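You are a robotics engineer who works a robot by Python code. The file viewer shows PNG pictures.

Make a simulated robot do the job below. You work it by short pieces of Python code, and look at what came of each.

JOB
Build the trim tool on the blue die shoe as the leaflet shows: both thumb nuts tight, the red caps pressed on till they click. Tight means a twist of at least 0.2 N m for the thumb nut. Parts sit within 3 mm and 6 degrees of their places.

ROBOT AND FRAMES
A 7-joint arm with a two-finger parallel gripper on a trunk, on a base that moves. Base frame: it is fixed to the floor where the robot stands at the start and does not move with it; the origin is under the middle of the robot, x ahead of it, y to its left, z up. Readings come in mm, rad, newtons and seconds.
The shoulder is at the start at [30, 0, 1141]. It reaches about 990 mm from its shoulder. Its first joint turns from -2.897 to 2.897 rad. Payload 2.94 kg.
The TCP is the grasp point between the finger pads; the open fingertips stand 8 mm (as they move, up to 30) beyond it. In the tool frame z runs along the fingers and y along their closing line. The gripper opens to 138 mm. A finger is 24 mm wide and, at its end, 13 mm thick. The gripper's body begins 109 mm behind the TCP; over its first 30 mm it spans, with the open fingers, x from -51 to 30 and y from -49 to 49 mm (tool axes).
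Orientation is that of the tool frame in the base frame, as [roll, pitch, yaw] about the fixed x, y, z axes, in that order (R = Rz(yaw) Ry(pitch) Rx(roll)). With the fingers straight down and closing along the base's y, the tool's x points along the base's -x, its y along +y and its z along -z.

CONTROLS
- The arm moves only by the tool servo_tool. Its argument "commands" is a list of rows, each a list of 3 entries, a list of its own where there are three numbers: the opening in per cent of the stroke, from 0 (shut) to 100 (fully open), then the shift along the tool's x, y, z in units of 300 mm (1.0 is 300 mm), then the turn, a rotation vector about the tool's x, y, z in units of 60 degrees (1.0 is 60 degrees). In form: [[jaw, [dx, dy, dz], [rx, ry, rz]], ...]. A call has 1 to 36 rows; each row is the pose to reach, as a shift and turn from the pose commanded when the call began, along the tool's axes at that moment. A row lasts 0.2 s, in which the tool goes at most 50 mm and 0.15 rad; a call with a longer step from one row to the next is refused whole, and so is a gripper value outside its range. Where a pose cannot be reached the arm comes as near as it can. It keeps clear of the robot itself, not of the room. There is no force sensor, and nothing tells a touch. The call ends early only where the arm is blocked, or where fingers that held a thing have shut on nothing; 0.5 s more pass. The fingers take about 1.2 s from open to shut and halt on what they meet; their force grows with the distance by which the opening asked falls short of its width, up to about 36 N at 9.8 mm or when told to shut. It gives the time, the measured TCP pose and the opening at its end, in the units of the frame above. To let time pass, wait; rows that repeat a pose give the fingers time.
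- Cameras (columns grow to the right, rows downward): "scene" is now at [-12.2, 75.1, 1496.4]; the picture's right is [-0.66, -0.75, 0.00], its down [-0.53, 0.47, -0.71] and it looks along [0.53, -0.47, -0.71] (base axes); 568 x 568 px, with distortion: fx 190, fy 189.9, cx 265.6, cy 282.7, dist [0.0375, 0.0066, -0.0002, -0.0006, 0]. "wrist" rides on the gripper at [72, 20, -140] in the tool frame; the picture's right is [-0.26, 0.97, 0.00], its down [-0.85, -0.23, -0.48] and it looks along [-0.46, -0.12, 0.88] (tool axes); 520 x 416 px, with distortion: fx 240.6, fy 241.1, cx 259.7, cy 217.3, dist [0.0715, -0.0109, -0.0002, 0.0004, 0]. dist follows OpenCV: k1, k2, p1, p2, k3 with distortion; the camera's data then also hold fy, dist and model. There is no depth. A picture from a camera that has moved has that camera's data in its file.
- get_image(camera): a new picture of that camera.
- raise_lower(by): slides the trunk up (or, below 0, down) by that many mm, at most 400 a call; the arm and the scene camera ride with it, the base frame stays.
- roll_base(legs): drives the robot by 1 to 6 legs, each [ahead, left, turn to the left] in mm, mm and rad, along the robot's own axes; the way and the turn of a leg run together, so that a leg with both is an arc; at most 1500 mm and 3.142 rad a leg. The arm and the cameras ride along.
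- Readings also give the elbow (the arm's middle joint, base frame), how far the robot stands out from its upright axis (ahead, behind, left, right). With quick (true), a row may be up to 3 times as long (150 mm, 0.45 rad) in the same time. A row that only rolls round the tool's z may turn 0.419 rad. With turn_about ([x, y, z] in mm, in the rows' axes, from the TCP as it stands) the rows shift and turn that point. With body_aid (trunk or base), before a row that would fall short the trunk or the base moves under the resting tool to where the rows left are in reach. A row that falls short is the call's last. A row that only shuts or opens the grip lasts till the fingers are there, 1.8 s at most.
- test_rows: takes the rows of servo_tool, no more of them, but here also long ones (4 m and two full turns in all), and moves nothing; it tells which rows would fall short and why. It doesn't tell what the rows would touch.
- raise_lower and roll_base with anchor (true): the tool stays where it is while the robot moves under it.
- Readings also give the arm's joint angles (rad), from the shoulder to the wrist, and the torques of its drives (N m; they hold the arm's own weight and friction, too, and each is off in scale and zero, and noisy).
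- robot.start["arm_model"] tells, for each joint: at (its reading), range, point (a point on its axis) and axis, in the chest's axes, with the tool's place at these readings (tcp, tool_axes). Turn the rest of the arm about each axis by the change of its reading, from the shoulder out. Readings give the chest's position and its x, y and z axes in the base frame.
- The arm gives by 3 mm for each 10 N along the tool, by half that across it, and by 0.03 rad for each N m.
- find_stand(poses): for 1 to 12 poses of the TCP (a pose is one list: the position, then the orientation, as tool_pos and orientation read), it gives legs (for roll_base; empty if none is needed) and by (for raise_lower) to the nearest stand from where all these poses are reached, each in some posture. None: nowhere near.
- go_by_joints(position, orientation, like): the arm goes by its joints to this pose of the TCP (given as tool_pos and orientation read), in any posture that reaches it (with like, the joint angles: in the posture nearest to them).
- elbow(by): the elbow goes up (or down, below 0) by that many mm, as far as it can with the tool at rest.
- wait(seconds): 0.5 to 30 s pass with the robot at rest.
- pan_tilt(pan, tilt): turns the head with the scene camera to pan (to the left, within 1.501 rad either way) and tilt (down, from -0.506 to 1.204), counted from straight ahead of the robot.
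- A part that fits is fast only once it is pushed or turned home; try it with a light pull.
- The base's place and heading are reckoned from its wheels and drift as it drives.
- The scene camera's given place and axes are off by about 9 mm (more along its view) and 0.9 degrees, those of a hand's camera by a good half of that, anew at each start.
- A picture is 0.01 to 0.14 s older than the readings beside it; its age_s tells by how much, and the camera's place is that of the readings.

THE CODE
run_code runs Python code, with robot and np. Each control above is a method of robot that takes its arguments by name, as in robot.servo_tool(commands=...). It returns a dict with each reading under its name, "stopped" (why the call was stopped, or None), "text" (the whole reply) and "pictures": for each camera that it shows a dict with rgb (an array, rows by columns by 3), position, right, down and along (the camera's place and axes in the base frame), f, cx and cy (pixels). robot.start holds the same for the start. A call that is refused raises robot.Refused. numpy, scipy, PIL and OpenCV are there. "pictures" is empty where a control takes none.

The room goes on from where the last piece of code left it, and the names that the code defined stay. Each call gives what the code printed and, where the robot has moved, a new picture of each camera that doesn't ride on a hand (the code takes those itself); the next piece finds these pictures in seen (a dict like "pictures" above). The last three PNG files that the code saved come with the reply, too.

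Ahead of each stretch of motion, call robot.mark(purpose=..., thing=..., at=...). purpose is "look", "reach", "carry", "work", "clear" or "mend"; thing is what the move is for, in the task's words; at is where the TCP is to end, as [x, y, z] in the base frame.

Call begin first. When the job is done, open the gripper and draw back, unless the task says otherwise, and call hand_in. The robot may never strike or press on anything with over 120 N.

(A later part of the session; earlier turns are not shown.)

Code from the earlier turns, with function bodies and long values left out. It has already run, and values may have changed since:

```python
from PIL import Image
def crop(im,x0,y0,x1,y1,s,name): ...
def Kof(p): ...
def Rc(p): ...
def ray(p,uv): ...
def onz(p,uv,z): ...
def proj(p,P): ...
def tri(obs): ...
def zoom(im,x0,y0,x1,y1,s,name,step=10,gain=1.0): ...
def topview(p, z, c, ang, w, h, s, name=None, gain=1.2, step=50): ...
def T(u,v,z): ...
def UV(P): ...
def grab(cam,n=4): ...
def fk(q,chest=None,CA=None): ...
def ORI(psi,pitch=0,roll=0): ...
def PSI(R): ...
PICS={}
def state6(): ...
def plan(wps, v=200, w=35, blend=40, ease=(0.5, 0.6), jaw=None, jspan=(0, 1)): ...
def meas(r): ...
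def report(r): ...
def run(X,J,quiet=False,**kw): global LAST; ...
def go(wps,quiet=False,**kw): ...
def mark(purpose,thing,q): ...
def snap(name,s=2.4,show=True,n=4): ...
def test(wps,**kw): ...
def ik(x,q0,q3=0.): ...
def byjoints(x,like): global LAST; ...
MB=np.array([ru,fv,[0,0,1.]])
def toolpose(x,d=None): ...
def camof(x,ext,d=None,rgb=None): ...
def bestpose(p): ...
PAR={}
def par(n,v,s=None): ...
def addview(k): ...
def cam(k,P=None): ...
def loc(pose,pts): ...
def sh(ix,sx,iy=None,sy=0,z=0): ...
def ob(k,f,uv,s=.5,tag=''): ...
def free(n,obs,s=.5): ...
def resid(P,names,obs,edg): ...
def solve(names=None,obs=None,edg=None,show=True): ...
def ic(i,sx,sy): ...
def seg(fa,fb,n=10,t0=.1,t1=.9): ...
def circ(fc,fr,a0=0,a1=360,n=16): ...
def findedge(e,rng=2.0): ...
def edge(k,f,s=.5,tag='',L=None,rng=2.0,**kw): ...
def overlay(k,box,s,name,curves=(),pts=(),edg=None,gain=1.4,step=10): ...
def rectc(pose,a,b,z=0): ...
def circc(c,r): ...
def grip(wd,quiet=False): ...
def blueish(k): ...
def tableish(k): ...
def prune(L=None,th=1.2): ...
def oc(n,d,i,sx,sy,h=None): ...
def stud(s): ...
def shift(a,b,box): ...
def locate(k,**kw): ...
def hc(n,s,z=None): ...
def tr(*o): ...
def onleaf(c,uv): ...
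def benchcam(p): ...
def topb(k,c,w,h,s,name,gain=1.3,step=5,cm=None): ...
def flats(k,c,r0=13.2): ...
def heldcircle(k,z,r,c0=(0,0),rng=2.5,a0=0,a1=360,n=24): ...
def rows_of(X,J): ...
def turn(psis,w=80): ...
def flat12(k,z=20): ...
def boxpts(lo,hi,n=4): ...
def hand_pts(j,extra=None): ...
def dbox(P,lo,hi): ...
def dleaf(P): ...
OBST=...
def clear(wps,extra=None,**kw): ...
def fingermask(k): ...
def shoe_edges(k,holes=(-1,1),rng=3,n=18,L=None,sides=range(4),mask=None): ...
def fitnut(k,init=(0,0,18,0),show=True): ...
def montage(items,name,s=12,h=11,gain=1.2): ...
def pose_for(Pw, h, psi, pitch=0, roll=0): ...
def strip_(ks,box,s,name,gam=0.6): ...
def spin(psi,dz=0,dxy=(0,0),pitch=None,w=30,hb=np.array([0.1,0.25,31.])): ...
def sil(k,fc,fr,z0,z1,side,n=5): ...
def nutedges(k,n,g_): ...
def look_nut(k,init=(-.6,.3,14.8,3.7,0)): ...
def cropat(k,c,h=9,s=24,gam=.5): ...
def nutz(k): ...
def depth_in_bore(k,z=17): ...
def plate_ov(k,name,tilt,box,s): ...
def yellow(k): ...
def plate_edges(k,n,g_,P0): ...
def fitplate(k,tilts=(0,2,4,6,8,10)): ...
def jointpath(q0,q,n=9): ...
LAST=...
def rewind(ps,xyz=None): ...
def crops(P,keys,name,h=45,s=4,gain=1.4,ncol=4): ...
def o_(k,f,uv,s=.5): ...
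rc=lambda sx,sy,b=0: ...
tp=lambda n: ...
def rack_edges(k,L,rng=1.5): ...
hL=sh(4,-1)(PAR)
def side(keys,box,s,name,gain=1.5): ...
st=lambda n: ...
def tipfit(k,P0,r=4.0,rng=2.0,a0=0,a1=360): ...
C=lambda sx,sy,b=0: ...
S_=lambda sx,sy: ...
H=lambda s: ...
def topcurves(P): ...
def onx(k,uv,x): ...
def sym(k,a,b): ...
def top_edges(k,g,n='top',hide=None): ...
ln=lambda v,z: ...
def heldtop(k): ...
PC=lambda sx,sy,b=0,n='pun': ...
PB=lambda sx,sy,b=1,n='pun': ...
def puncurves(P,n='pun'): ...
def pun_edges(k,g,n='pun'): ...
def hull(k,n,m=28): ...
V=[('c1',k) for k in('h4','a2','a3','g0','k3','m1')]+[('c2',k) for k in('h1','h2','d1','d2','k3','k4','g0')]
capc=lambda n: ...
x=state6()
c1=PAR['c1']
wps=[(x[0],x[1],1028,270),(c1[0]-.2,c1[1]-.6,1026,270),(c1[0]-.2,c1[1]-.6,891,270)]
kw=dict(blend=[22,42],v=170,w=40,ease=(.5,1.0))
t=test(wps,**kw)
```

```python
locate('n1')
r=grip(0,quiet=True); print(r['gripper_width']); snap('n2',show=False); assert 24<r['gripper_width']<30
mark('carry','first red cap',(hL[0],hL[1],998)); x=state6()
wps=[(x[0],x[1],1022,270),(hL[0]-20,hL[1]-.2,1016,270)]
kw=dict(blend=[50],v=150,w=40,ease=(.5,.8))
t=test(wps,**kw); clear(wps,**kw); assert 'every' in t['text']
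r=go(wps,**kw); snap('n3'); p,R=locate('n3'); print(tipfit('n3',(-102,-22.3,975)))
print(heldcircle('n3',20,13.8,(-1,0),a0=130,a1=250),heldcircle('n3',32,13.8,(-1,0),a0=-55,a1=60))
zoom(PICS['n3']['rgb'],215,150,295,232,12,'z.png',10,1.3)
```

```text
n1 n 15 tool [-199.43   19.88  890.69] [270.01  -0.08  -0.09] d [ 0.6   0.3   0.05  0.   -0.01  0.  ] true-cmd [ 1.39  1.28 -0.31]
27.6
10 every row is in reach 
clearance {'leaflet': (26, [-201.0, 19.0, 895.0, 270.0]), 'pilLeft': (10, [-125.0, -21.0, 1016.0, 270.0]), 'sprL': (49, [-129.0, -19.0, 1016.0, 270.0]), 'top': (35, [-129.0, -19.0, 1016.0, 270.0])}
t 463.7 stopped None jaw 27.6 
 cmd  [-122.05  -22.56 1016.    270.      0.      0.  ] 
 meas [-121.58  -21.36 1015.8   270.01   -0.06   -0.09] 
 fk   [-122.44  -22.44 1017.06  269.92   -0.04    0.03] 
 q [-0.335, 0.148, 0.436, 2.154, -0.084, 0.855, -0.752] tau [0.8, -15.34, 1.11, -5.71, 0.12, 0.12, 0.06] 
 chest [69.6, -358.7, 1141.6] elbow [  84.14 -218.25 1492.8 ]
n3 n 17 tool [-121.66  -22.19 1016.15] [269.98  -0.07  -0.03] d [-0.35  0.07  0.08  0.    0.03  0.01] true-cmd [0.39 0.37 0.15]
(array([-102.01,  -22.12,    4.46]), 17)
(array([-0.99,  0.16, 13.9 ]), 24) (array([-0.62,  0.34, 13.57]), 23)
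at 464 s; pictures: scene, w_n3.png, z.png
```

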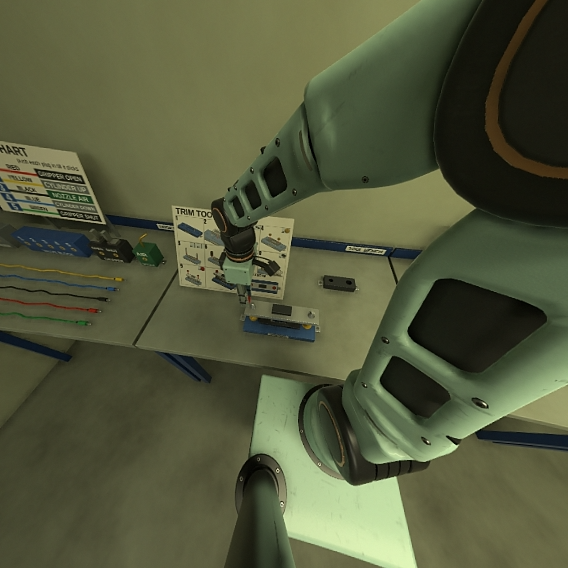

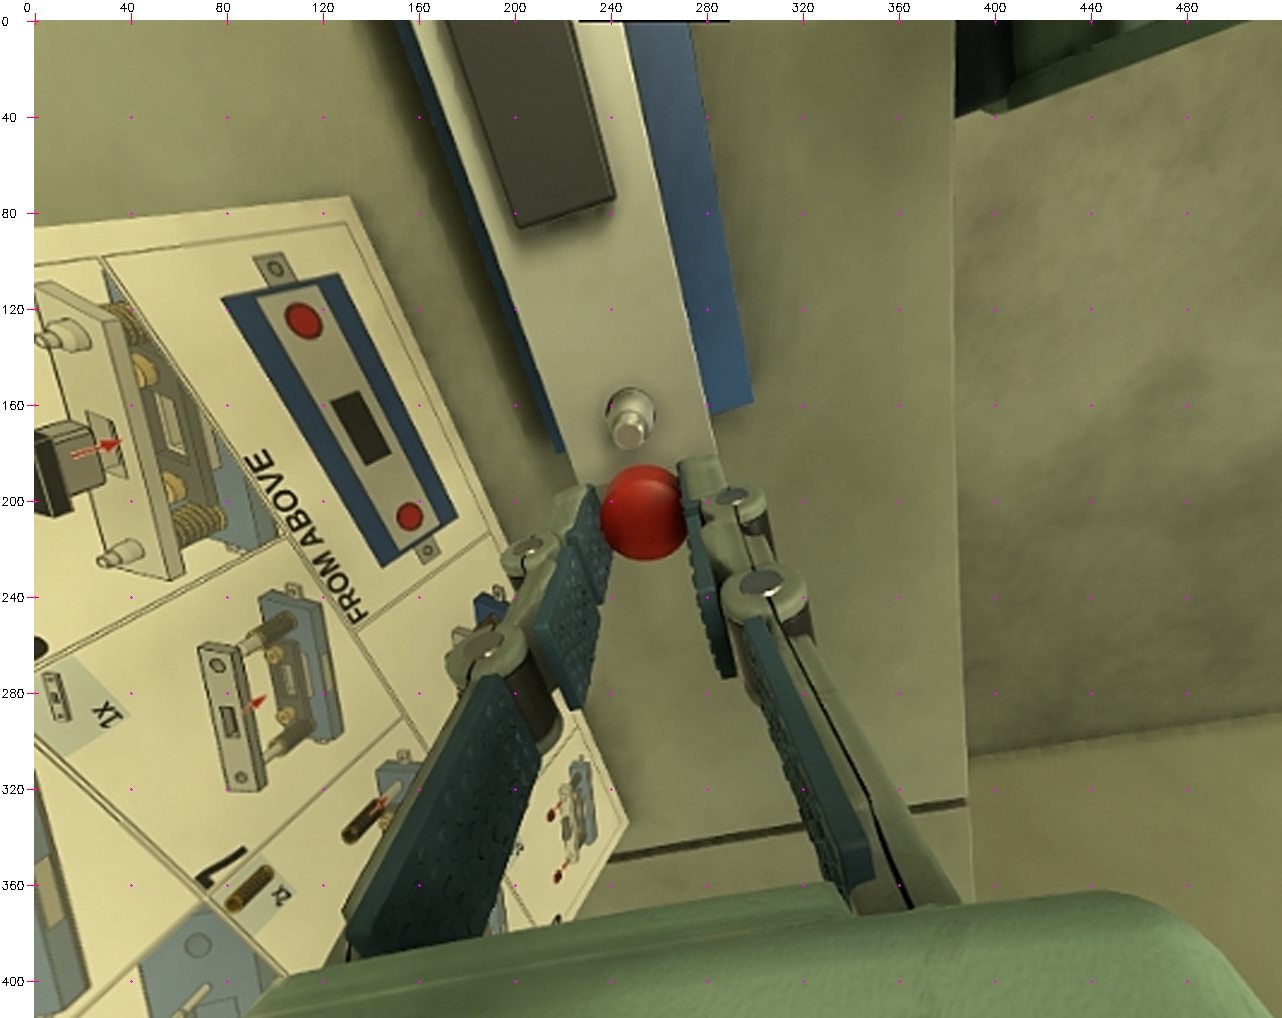

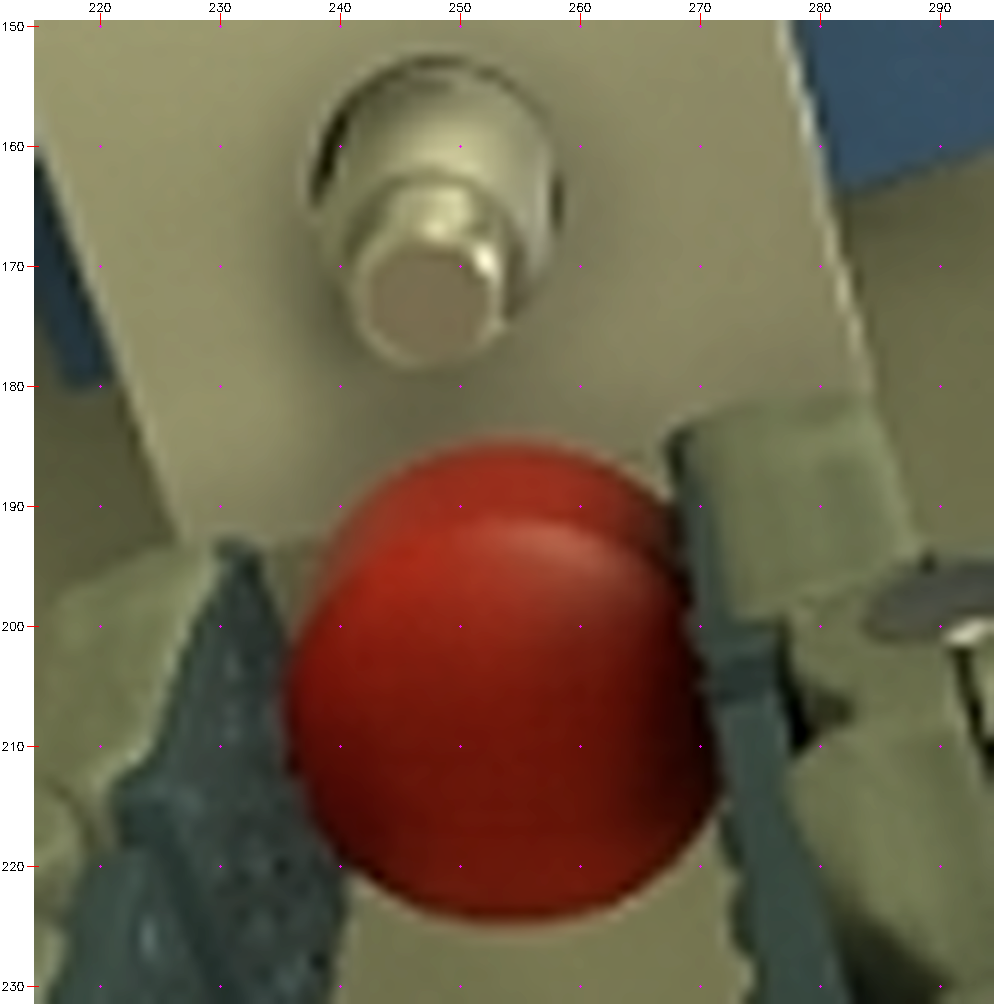

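```python
par('pun3',[-7.5,-22.3,963,0],[1,1,.7,1])
def pun_edges3(k,g,n='pun3',ends=(-1,)):
    L=[]
    for a,b in[((1,-1),(-1,-1)),((1,1),(-1,1))]+[((e,-1),(e,1)) for e in ends]: edge(k,seg(PC(*a,n=n),PC(*b,n=n),10,.1,.9),L=L,rng=g)
    return L
for g in(2,1):
    L=pun_edges3('n3',g); solve(['pun3'],[],L,show=g<2)
def locate2(k):
    locate(k)
    for g in(2,1):
        L=pun_edges3(k,g); shoe_edges(k,L=L,rng=1.5); solve(['d_'+k],[],L,show=False); prune(L,1.); solve(['d_'+k],[],L,show=False)
    p,R=toolpose(PICS[k]['x'],PAR['d_'+k]); print('  ->',p,PSI(MB.T@R),'true-cmd',p-PICS[k]['cmd'][:3]); return p,R
HC=np.array([-.85,.25,32])
r=go([(-101.4,-22.3,1014,270),(-101.4,-22.3,1010,270)],v=40,ease=(.3,.5),blend=4)
snap('n4',show=False); p,R=locate2('n4'); print('cap bottom',p+R@HC, r['chest axes'][2])
```

```text
rms 0.758
  pun3 [ -8.64 -22.41 964.9    0.21] +- [0.1  0.19 1.1  0.4 ]
t 464.8 stopped None jaw 27.6 
 cmd  [-101.4  -22.3 1010.   270.     0.     0. ] 
 meas [-101.1   -21.33 1010.8   270.01   -0.06   -0.09] 
 fk   [-101.75  -23.02 1010.9   270.13   -0.13   -0.08] 
 q [-0.302, 0.124, 0.421, 2.203, -0.07, 0.829, -0.81] tau [0.05, -14.19, 1.14, -5.6, -0.07, 0.05, 0.12] 
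 chest [69.6, -358.8, 1141.6] elbow [  90.1  -228.26 1496.6 ]
n4 n 14 tool [-101.04  -21.75 1010.58] [270.03  -0.09  -0.07] d [ 0.18  0.3  -0.26  0.02 -0.01 -0.01] true-cmd [0.36 0.55 0.58]
  -> [-100.93  -21.64 1010.04] [270.04  -0.06  -0.1 ] true-cmd [0.47 0.66 0.04]
cap bottom [-101.74  -21.94  978.04] [0.0, 0.0, 1.0]
at 465 s; pictures: scene
```

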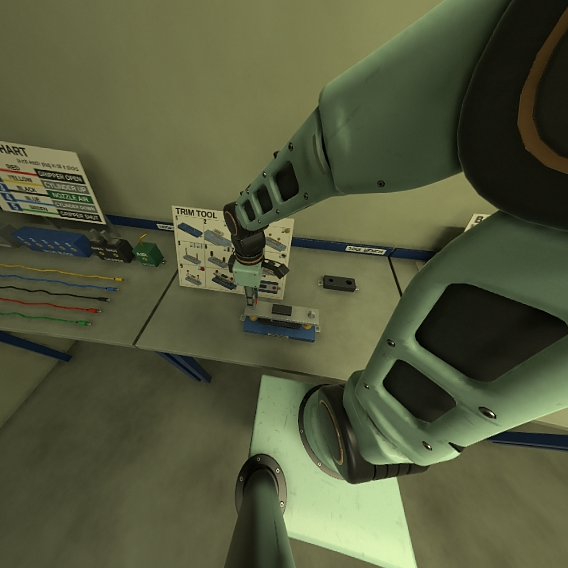

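```python
def press(z,k,du=0,dv=0,v=15,loc_=locate2):
    x=state6(); r=go([(x[0]+du,x[1]+dv,z,x[3])],v=v,ease=(.2,.3),quiet=True); snap(k,show=False); p,R=loc_(k)
    a=heldcircle(k,20,13.8,(HC[0],0),a0=130,a1=250)[0]; b=heldcircle(k,32,13.8,(HC[0],0),a0=-55,a1=60)[0]
    print('cmd',z,'meas',meas(r)[:3],'chest',r['chest axes'][2],'tau',r['joint torques'],'jaw',r['gripper_width'],'far edge %.2f near edge %.2f'%(a[0]-a[2],b[0]+b[2]),r['stopped']); return p
mark('work','first red cap',(-101.6,-22.5,998))
press(1000,'n5',-.2,-.2); press(996,'n6')
side(['n4','n5','n6'],(228,165,282,230),9,'z.png',1.5)
```

```text
n5 n 13 tool [-100.34  -22.4  1000.17] [270.04  -0.1   -0.07] d [-0.18  0.08  0.04  0.    0.02  0.  ] true-cmd [1.26 0.1  0.17]
  -> [-100.78  -22.26  999.77] [270.06  -0.09  -0.12] true-cmd [ 0.82  0.24 -0.23]
cmd 1000 meas [ -99.64  -22.19 1000.3 ] chest [0.0001, 0.0, 1.0] tau [0.43, -13.98, 1.12, -5.79, 0.04, 0.08, 0.07] jaw 27.6 far edge -14.90 near edge 14.13 None
n6 n 13 tool [-100.85  -22.19  998.35] [270.02  -0.09  -0.01] d [ 0.14  0.17 -0.14  0.01 -0.    0.01] true-cmd [0.75 0.31 2.35]
  -> [-100.95  -22.09  997.82] [270.05  -0.06  -0.05] true-cmd [0.65 0.41 1.82]
cmd 996 meas [-100.39  -22.49  998.7 ] chest [-0.0004, -0.0001, 1.0] tau [-0.1, -10.56, 1.04, -4.4, -0.14, -0.11, 0.1] jaw 27.6 far edge -14.91 near edge 13.74 None
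at 467 s; pictures: scene, z.png
```

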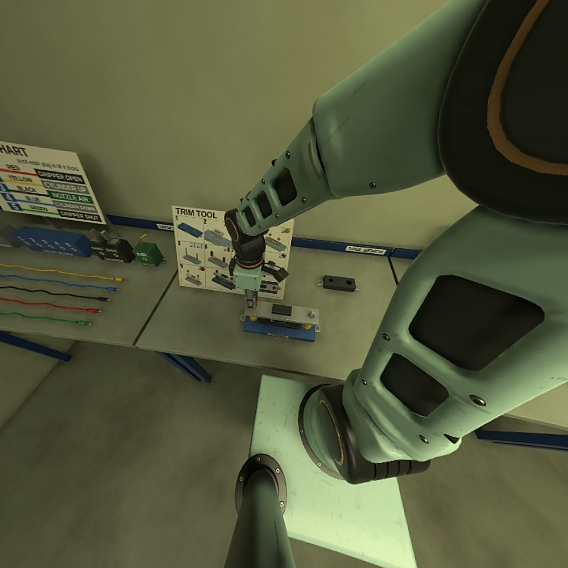

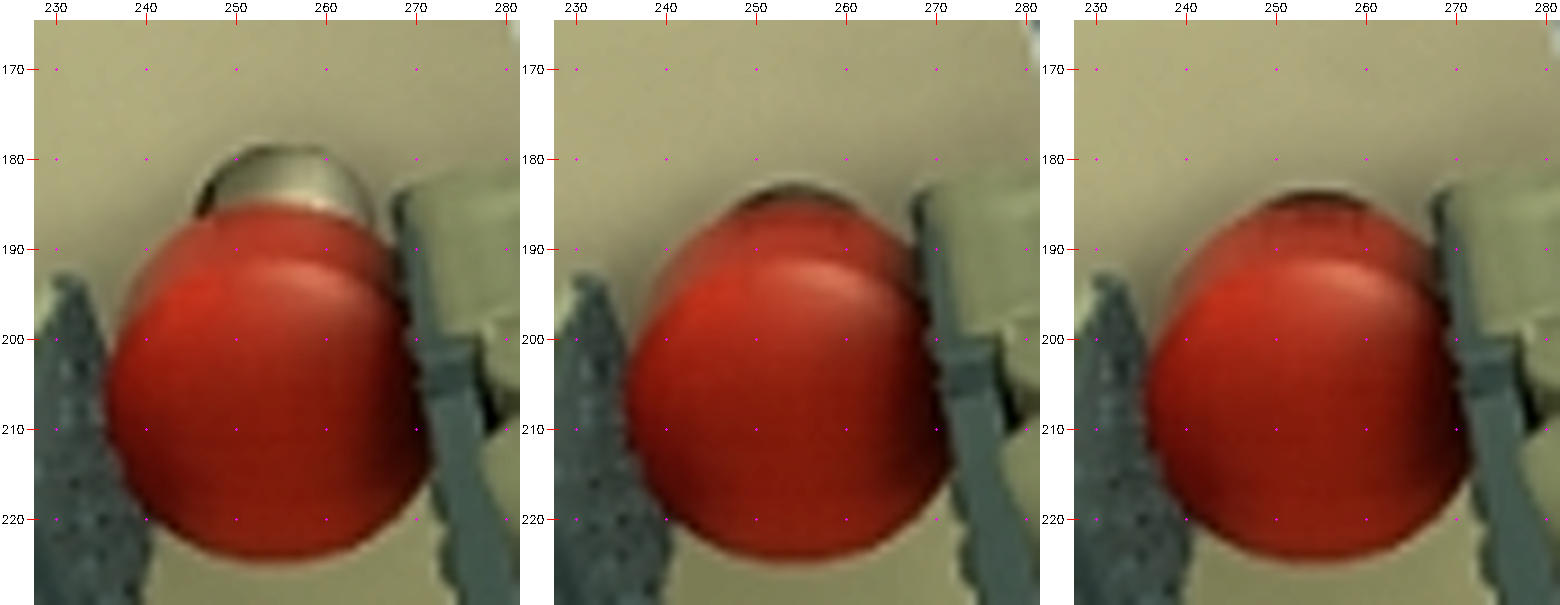

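```python
press(993,'n7'); press(990,'n8')
side(['n6','n7','n8'],(228,165,282,230),9,'z.png',1.5)
```

```text
n7 n 12 tool [-100.83  -22.02  997.91] [270.    -0.09  -0.06] d [-0.13  0.09  0.04  0.    0.01  0.01] true-cmd [0.77 0.48 4.91]
  -> [-101.07  -21.91  997.51] [270.03  -0.07  -0.09] true-cmd [0.53 0.59 4.51]
cmd 993 meas [-100.6   -22.44  998.7 ] chest [-0.0009, -0.0003, 1.0] tau [-0.18, -7.53, 1.0, -3.04, -0.14, -0.3, 0.12] jaw 27.6 far edge -14.91 near edge 13.81 None
n8 n 12 tool [-101.18  -21.82  997.98] [270.03  -0.01  -0.05] d [-0.13  0.14  0.04  0.01  0.01  0.  ] true-cmd [0.42 0.68 7.98]
  -> [-101.45  -21.77  997.46] [270.05   0.01  -0.08] true-cmd [0.15 0.73 7.46]
cmd 990 meas [-100.95  -22.33  998.7 ] chest [-0.0015, -0.0006, 1.0] tau [0.63, -5.66, 0.87, -1.58, 0.01, -0.63, 0.05] jaw 27.6 far edge -14.89 near edge 14.16 None
at 468 s; pictures: scene, z.png
```

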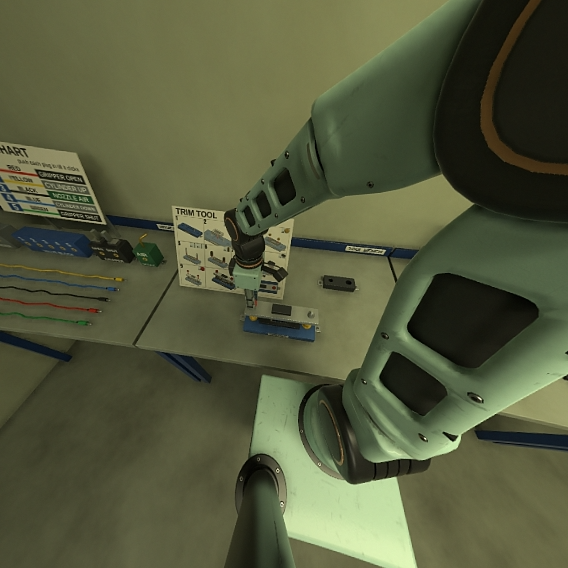

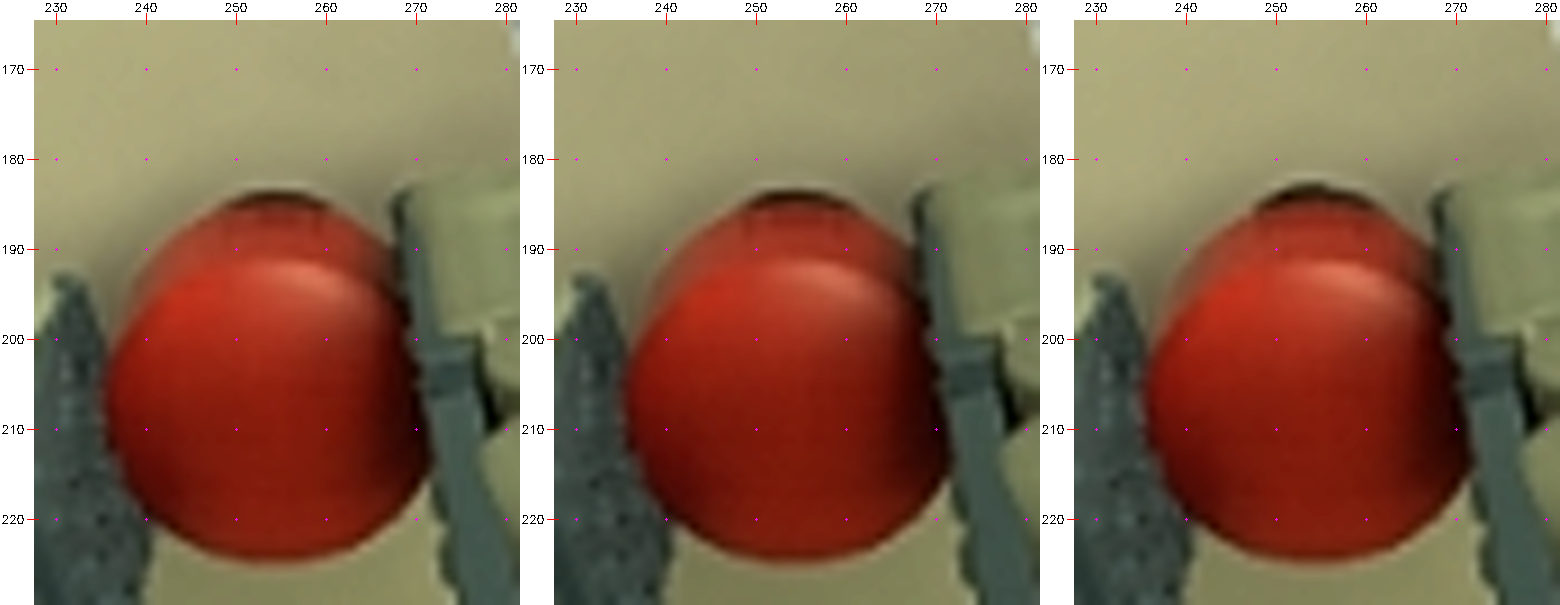

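```python
sc0=grab('scene',8)
press(1002,'n9',v=20)
sc1=grab('scene',8)
side(['n5','n8','n9'],(228,165,282,230),9,'z.png',1.5)
```

```text
n9 n 15 tool [-100.73  -21.78 1001.4 ] [270.03   0.08  -0.07] d [-0.01  0.34 -0.23  0.02  0.01 -0.  ] true-cmd [ 0.87  0.72 -0.6 ]
  -> [-100.9   -21.76 1000.79] [270.05   0.1   -0.08] true-cmd [ 0.7   0.74 -1.21]
cmd 1002 meas [ -99.92  -22.68 1001.2 ] chest [0.0001, 0.0001, 1.0] tau [0.99, -15.6, 1.04, -5.6, -0.05, 0.25, 0.06] jaw 27.6 far edge -14.89 near edge 14.17 None
at 469 s; pictures: scene, z.png
```

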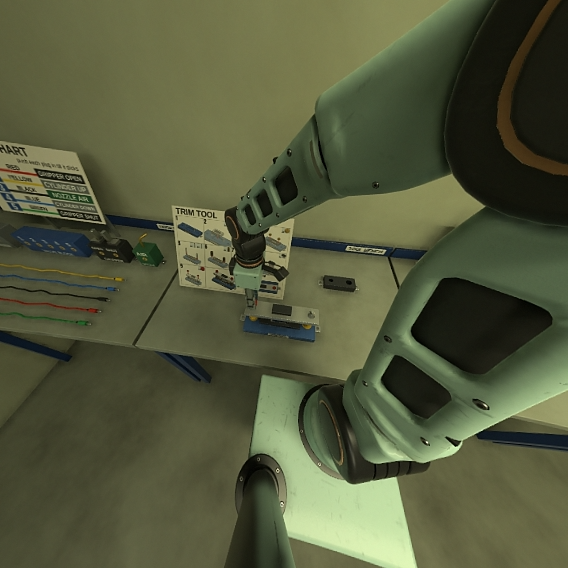

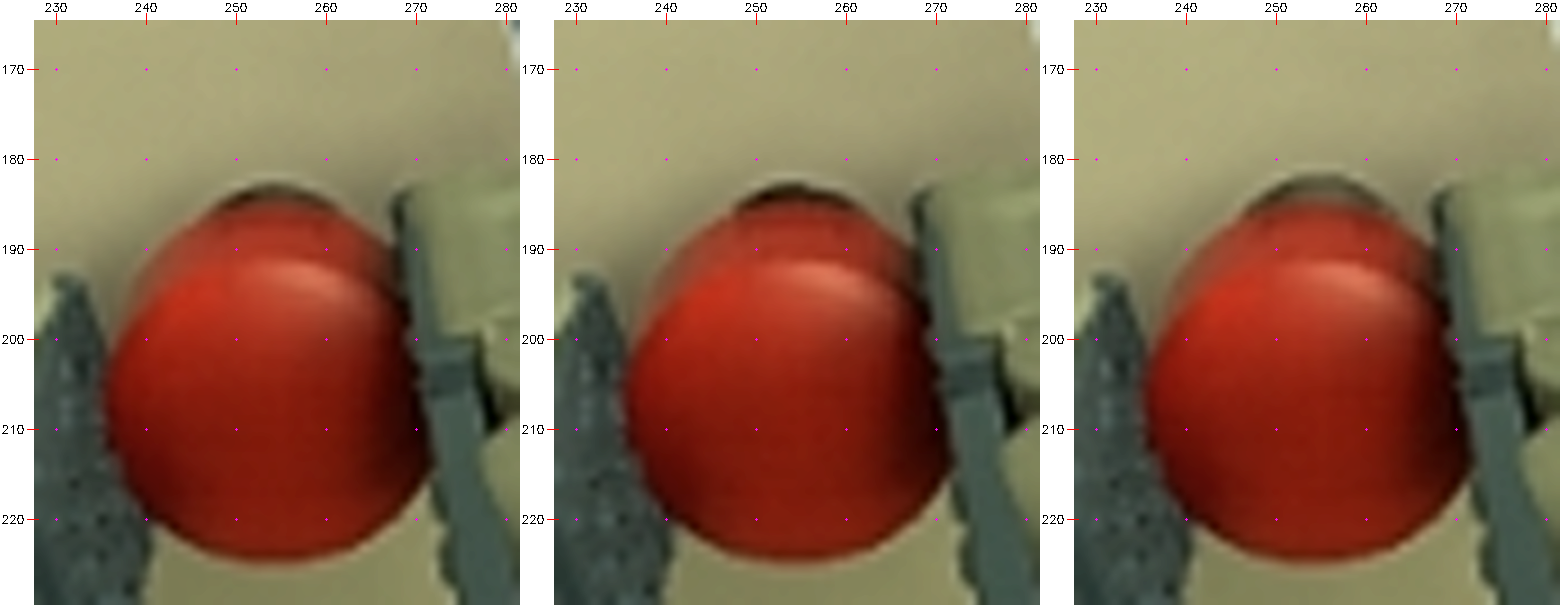

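```python
ims=[]
for s in(sc0,sc1): zoom(s['rgb'],238,288,268,324,22,'z.png',10,1.6); ims.append(np.array(Image.open('z.png')))
Image.fromarray(np.hstack(ims)).save('z.png')
for k in('n3','n4','n5','n9','h4','j3'): print(k,PICS[k]['r']['joint torques'],PICS[k]['r']['chest axes'][2])
```

```text
n3 [0.8, -15.34, 1.11, -5.71, 0.12, 0.12, 0.06] [0.0, 0.0, 1.0]
n4 [0.05, -14.19, 1.14, -5.6, -0.07, 0.05, 0.12] [0.0, 0.0, 1.0]
n5 [0.43, -13.98, 1.12, -5.79, 0.04, 0.08, 0.07] [0.0001, 0.0, 1.0]
n9 [0.99, -15.6, 1.04, -5.6, -0.05, 0.25, 0.06] [0.0001, 0.0001, 1.0]
h4 [0.52, -15.6, 1.43, -5.44, 0.15, 0.05, 0.06] [0.0002, 0.0, 1.0]
j3 [0.63, -6.97, 2.86, -6.29, 0.13, 0.11, 0.05] [0.0001, 0.0, 1.0]
at 469 s; pictures: z.png
```

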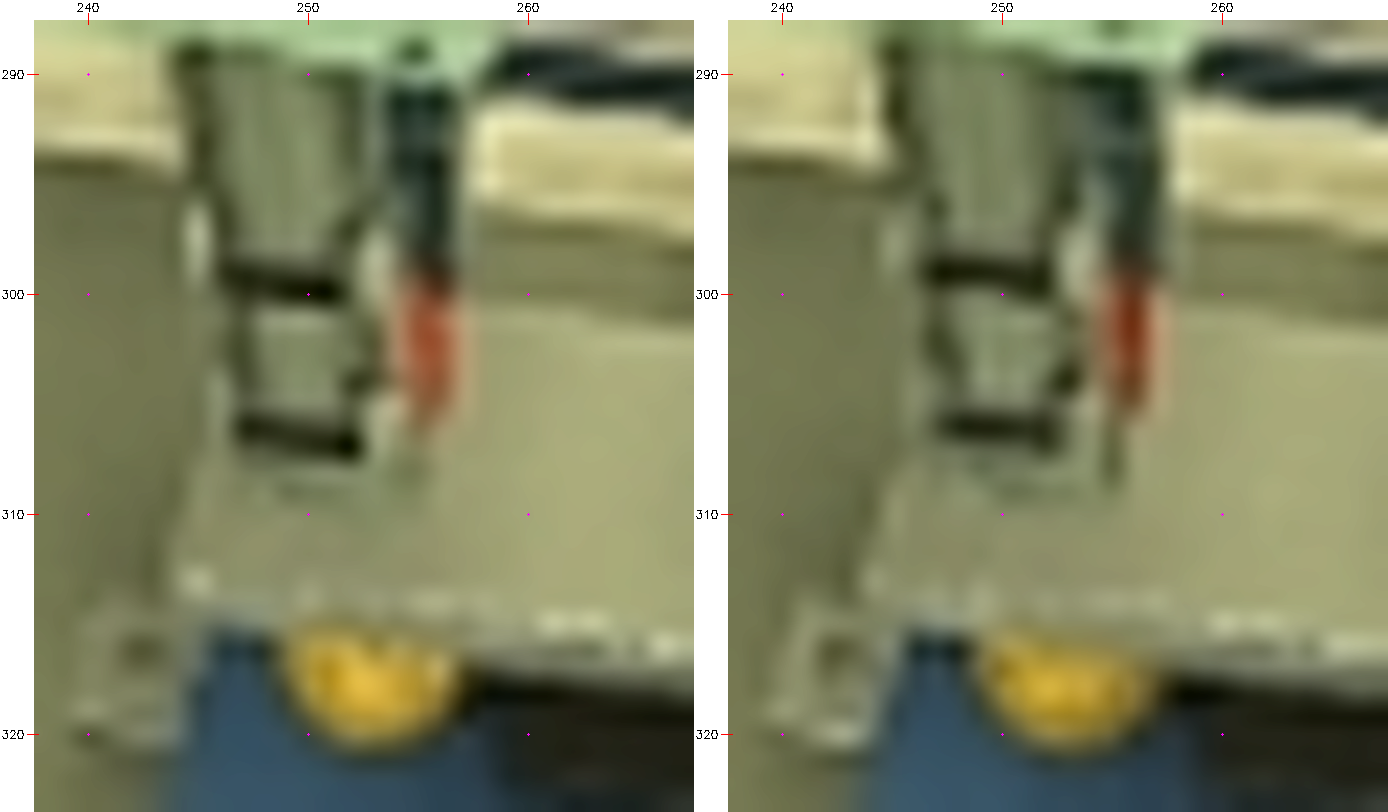

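```python
press(1011,'n10',v=20)
side(['n4','n10'],(236,168,276,200),18,'z.png',1.5)
```

```text
n10 n 15 tool [-100.92  -21.68 1010.72] [269.98  -0.08  -0.06] d [ 0.2   0.1  -0.28  0.01 -0.01  0.01] true-cmd [ 0.68  0.82 -0.28]
  -> [-100.95  -21.52 1010.15] [270.01  -0.06  -0.09] true-cmd [ 0.65  0.98 -0.85]
cmd 1011 meas [-100.72  -22.78 1010.7 ] chest [0.0001, 0.0001, 1.0] tau [0.18, -14.92, 1.21, -6.28, -0.01, 0.23, 0.11] jaw 27.6 far edge -14.90 near edge 12.96 None
at 471 s; pictures: scene, z.png
```

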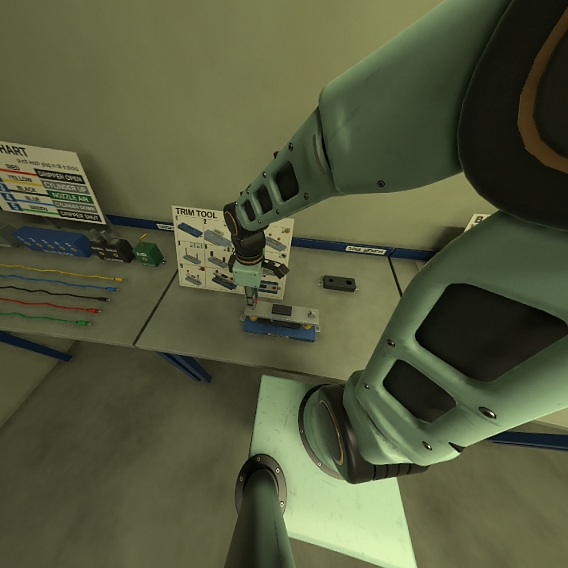

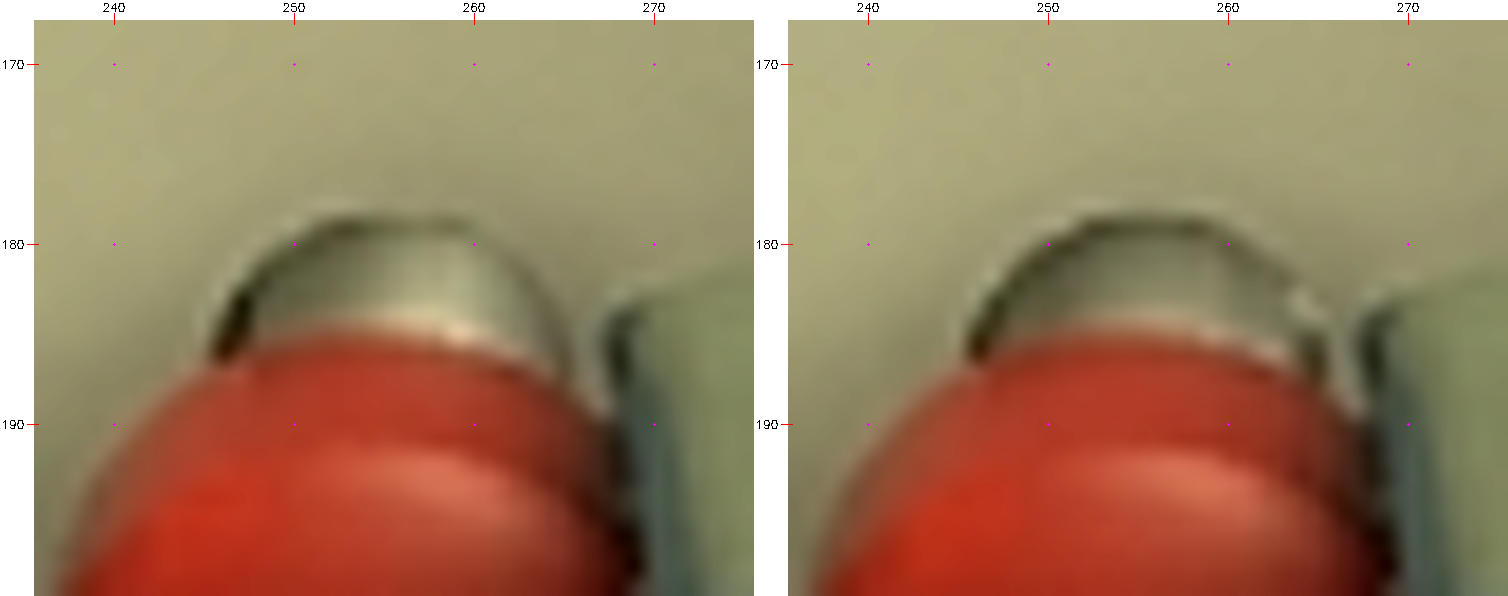

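```python
press(995.5,'n11',v=22)
side(['n6','n11'],(228,165,282,230),9,'z.png',1.5)
for k in('d1','d2'): r_=PICS[k]['r']; print(k,PICS[k]['cmd'],r_['joint angles'],UV(r_['elbow']),r_['chest position'])
print(PAR['leafBR'],PAR['lf1'],PAR['lf2'],PAR['leafBack'])
```

```text
n11 n 13 tool [-101.02  -22.06  997.98] [270.    -0.06  -0.01] d [-0.05 -0.14  0.1  -0.01  0.    0.01] true-cmd [0.58 0.44 2.48]
  -> [-101.13  -21.97  997.59] [270.02  -0.04  -0.05] true-cmd [0.47 0.53 2.09]
cmd 995.5 meas [-101.29  -21.8   998.5 ] chest [-0.0005, -0.0002, 1.0] tau [0.28, -9.79, 0.97, -4.28, -0.15, -0.08, 0.08] jaw 27.6 far edge -14.92 near edge 13.73 None
d1 [  35.  322. 1000.  272.    0.    0.] [0.075, 0.848, 0.428, 1.121, -0.335, 1.236, -1.278] [ 135.68   -3.04 1355.7 ] [69.2, -359.8, 1140.9]
d2 [  9.4 321.4 892.4 268.7   0.    0. ] [0.014, 0.984, 0.377, 1.182, -0.363, 1.042, -1.162] [ 119.17   21.87 1316.  ] [69.2, -359.9, 1140.9]
[ -5.8   76.98 863.78] [-45.08  99.95 903.21] [-134.89   99.61  903.4 ] [ -5.82 268.88 861.93]
at 472 s; pictures: scene, z.png
```

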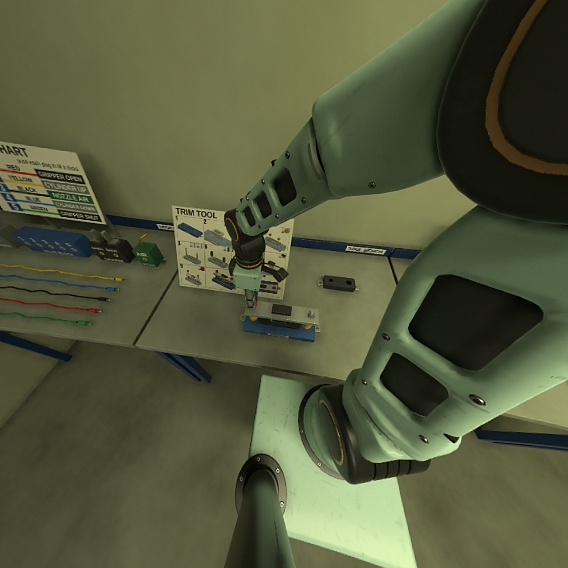

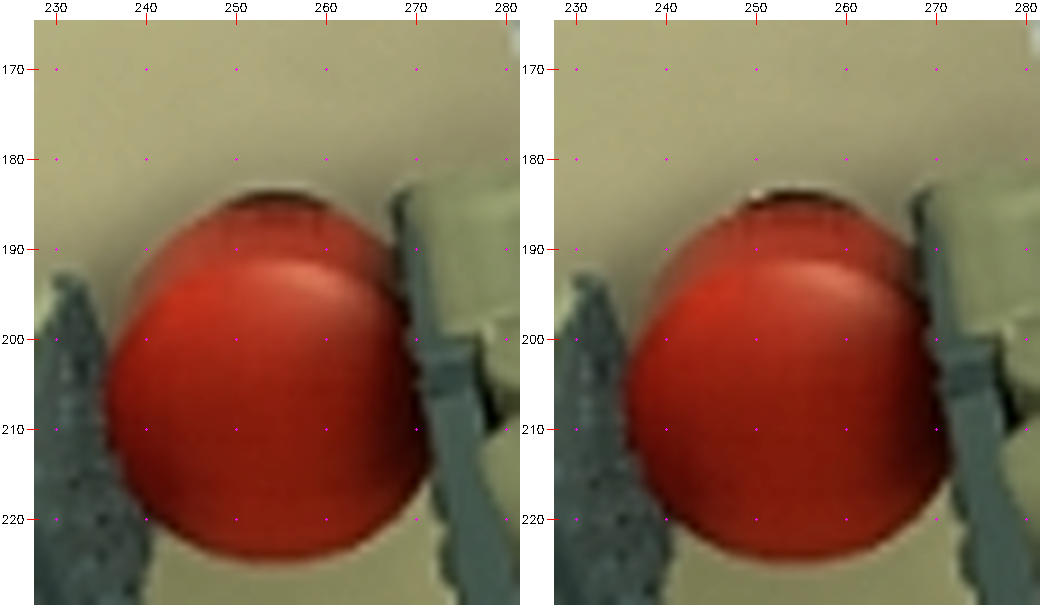

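```python
OBST['capL']=lambda P:dbox(P,(-116,-36,960),(-88,-8,979)); OBST['lbase']=lambda P:dbox(P,(-426,76,858),(-4,270,864))
def dgus(P):
    Q=np.array([[-90,265+(185-265)*t,862+(1050-862)*t] for t in np.linspace(0,1,40)]); return np.linalg.norm(P[:,None]-Q[None],axis=2).min(1)-3
OBST['gusset']=dgus
x=state6(); c2=PAR['c2']
WP2=[(x[0],x[1],1035,270),(95,40,1030,270),(95,332,1000,270),(c2[0]-.3,c2[1]-1.5,975,270),(c2[0]-.3,c2[1]-1.5,940,270)]
KW2=dict(blend=[20,90,85,30],v=190,w=40,ease=(.5,1.0))
t=test(WP2,**KW2); clear(WP2,jaw=40,jspan=(0,.001),**KW2)
def armclear(wps,**kw):
    X,J=plan(wps,**kw)
    for q3 in(-.6,0,.5,1.0,1.5):
        q=np.array(LAST['joint angles']); best=(1e9,)
        for x_ in X:
            q,e=ik(x_,q,q3); p,R,P,_=fk(q,LAST['chest position'],LAST['chest axes']); el,wr=UV(P[3]),UV(P[5])
            d=dleaf(np.linspace(el,wr,30)).min()
            if d<best[0]: best=(round(d),x_[:3].round(),el.round(),wr.round(),round(e,3))
        print(q3,best)
armclear(WP2[:-1]+[(c2[0],c2[1],891,270)],**KW2)
print(onz(cam('h1'),(456,216),862),onz(cam('d1'),(469,218),862))
```

```text
22 every row is in reach 
clearance {'leaflet': (39, [71.0, 312.0, 999.0, 270.0]), 'wall': (11, [-90.0, 346.0, 940.0, 270.0]), 'rail': (11, [-90.0, 346.0, 940.0, 270.0]), 'tool': (49, [-102.0, -23.0, 996.0, 270.0]), 'pilLeft': (4, [-102.0, -23.0, 996.0, 270.0]), 'pilRight': (28, [49.0, 33.0, 1030.0, 270.0]), 'sprL': (28, [-102.0, -23.0, 996.0, 270.0]), 'top': (14, [-102.0, -23.0, 996.0, 270.0]), 'punch': (37, [27.0, 21.0, 1031.0, 270.0]), 'capL': (0, [-102.0, -23.0, 996.0, 270.0]), 'gusset': (56, [-90.0, 346.0, 940.0, 270.0])}
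-0.6 (65, array([-90., 348., 891.]), array([ -37.,   10., 1245.]), array([ -90.,  348., 1163.]), np.float64(0.0))
0 (71, array([-90., 348., 891.]), array([  18.,   28., 1261.]), array([ -90.,  348., 1163.]), np.float64(0.0))
0.5 (69, array([-90., 348., 891.]), array([  64.,   44., 1250.]), array([ -90.,  348., 1163.]), np.float64(0.0))
1.0 (58, array([-90., 348., 891.]), array([ 101.,   58., 1215.]), array([ -90.,  348., 1163.]), np.float64(0.0))
1.5 (37, array([-90., 348., 891.]), array([ 120.,   66., 1162.]), array([ -90.,  348., 1163.]), np.float64(0.0))
[-89.96 259.68 862.  ] [-97.08  79.64 862.  ]
at 472 s; pictures: scene
```

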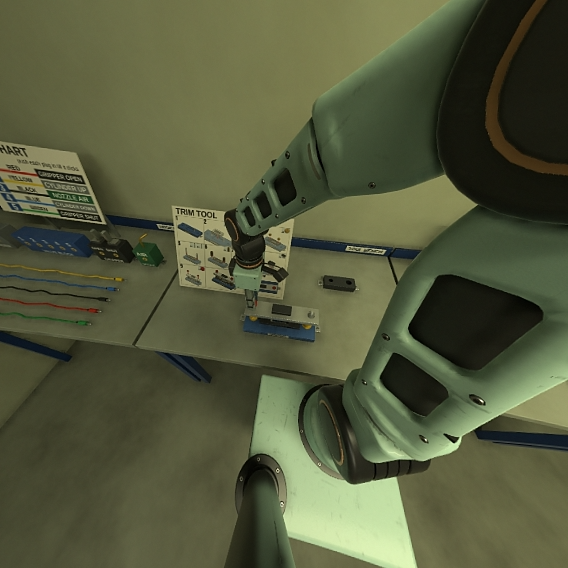

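```python
x=state6(); mark('clear','first red cap',(x[0],x[1],1035))
run(np.array([[x[0],x[1],997.8,x[3],0,0]]),np.array([0.]),quiet=True); grip(40,quiet=True)
snap('n12',show=False); locate2('n12')
mark('reach','second red cap',(c2[0],c2[1],891))
t=test(WP2,**KW2); assert 'every' in t['text']
r=go(WP2,**KW2); snap('o1'); addview('o1'); print(PICS['o1']['x'])
p,R,P,_=fk(r['joint angles'],r['chest position'],r['chest axes']); print([UV(a) for a in P], dleaf(np.linspace(UV(P[3]),UV(P[5]),30)).min())
```

```text
n12 n 12 tool [-101.09  -22.08  996.63] [270.04  -0.07  -0.05] d [ 0.    0.03  0.1   0.   -0.01  0.03] true-cmd [ 0.51  0.42 -1.17]
  -> [-101.1   -21.94  996.32] [270.07  -0.05  -0.09] true-cmd [ 0.5   0.56 -1.48]
22 every row is in reach 
t 478.0 stopped None jaw 40.0 
 cmd  [-90.27 346.47 940.   270.     0.     0.  ] 
 meas [-89.9  346.12 940.8  269.95  -0.06  -0.03] 
 fk   [-89.33 346.97 938.27 269.92  -0.1   -0.07] 
 q [-0.279, 1.079, 0.131, 0.794, -0.122, 1.276, -1.197] tau [0.06, -34.42, 1.51, -7.3, 0.05, 0.05, 0.05] 
 chest [69.6, -360.1, 1140.0] elbow [  32.55   25.56 1281.4 ]
[-89.54 346.92 939.7  269.97  -0.1   -0.04]
[array([ 126.41, -294.91, 1000.  ]), array([ 126.42, -294.92, 1140.  ]), array([ 100.59, -203.26, 1191.03]), array([  31.68,   24.73, 1280.16]), array([  -7.04,  135.21, 1279.9 ]), array([ -89.8 ,  347.3 , 1210.27]), array([ -89.68,  347.21, 1140.27])] 108.39086673533535
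at 478 s; pictures: scene, w_o1.png
```

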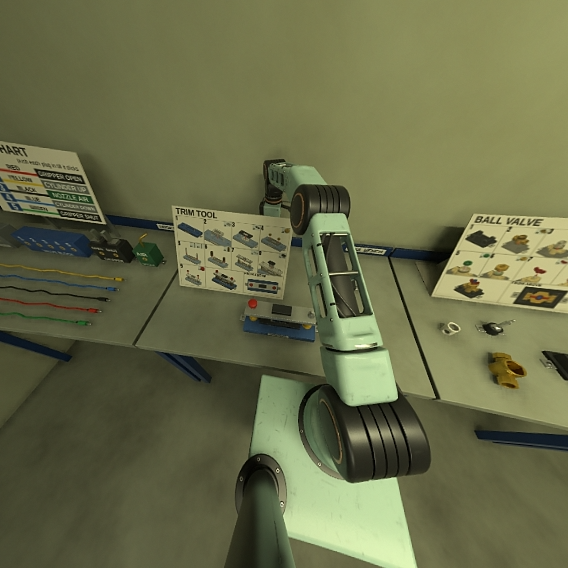

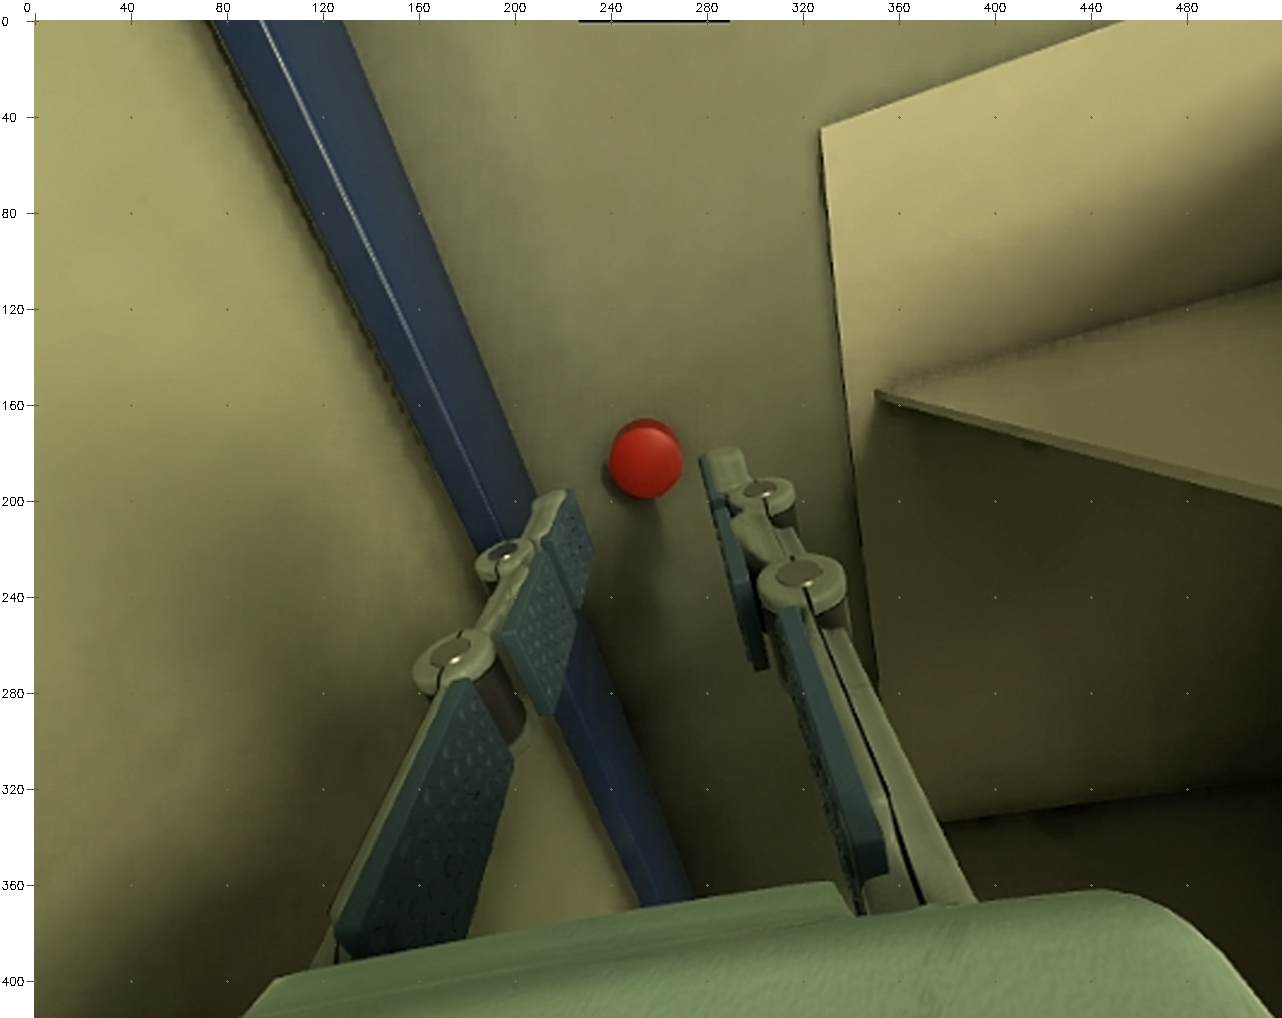

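```python
a=heldcircle('o1',68.6,13.8,(0,-1),a0=110,a1=280)[0]; b=heldcircle('o1',80.7,13.8,(0,-1),a0=-60,a1=90)[0]; print(a,b)
p,R=toolpose(PICS['o1']['x']); cw=p+R@np.r_[(a[:2]+b[:2])/2,74.6]; d=cw-p; print(cw,d,'rail',onz(cam('o1'),(190,151),859))
assert np.hypot(*d[:2])<3
x=state6(); wps=[(x[0]+d[0],x[1]+d[1],928,270),(x[0]+d[0],x[1]+d[1],891.5,270)]
t=test(wps); assert 'every' in t['text']
r=go(wps,v=55,ease=(.4,.7),blend=6); print(r['chest axes'][2]); snap('o2'); addview('o2'); print(PICS['o2']['x'])
print(heldcircle('o2',20,13.8,(0,0),a0=110,a1=280),heldcircle('o2',32,13.8,(0,0),a0=-60,a1=90))
```

```text
[-0.6  -0.31 13.77] [ 1.22 -0.58 12.45]
[-89.11 347.31 865.1 ] [  0.44   0.39 -74.6 ] rail [-48.88 395.89 859.  ]
4 every row is in reach 
t 479.8 stopped None jaw 40.0 
 cmd  [-89.83 346.87 891.5  270.     0.     0.  ] 
 meas [-89.04 347.17 891.7  270.01  -0.06  -0.03] 
 fk   [-89.29 346.79 890.34 270.08  -0.08  -0.07] 
 q [-0.278, 1.133, 0.129, 0.827, -0.127, 1.189, -1.196] tau [0.49, -34.97, 1.39, -6.65, 0.01, 0.05, 0.08] 
 chest [69.7, -360.1, 1140.0] elbow [  30.41   29.75 1265.2 ]
[0.0001, 0.0, 1.0]
[-89.25 347.24 890.84 270.03  -0.05  -0.03]
(array([-1.11, -0.11, 13.99]), 24) (array([-1.27, -0.07, 14.02]), 23)
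at 480 s; pictures: scene, w_o2.png
```

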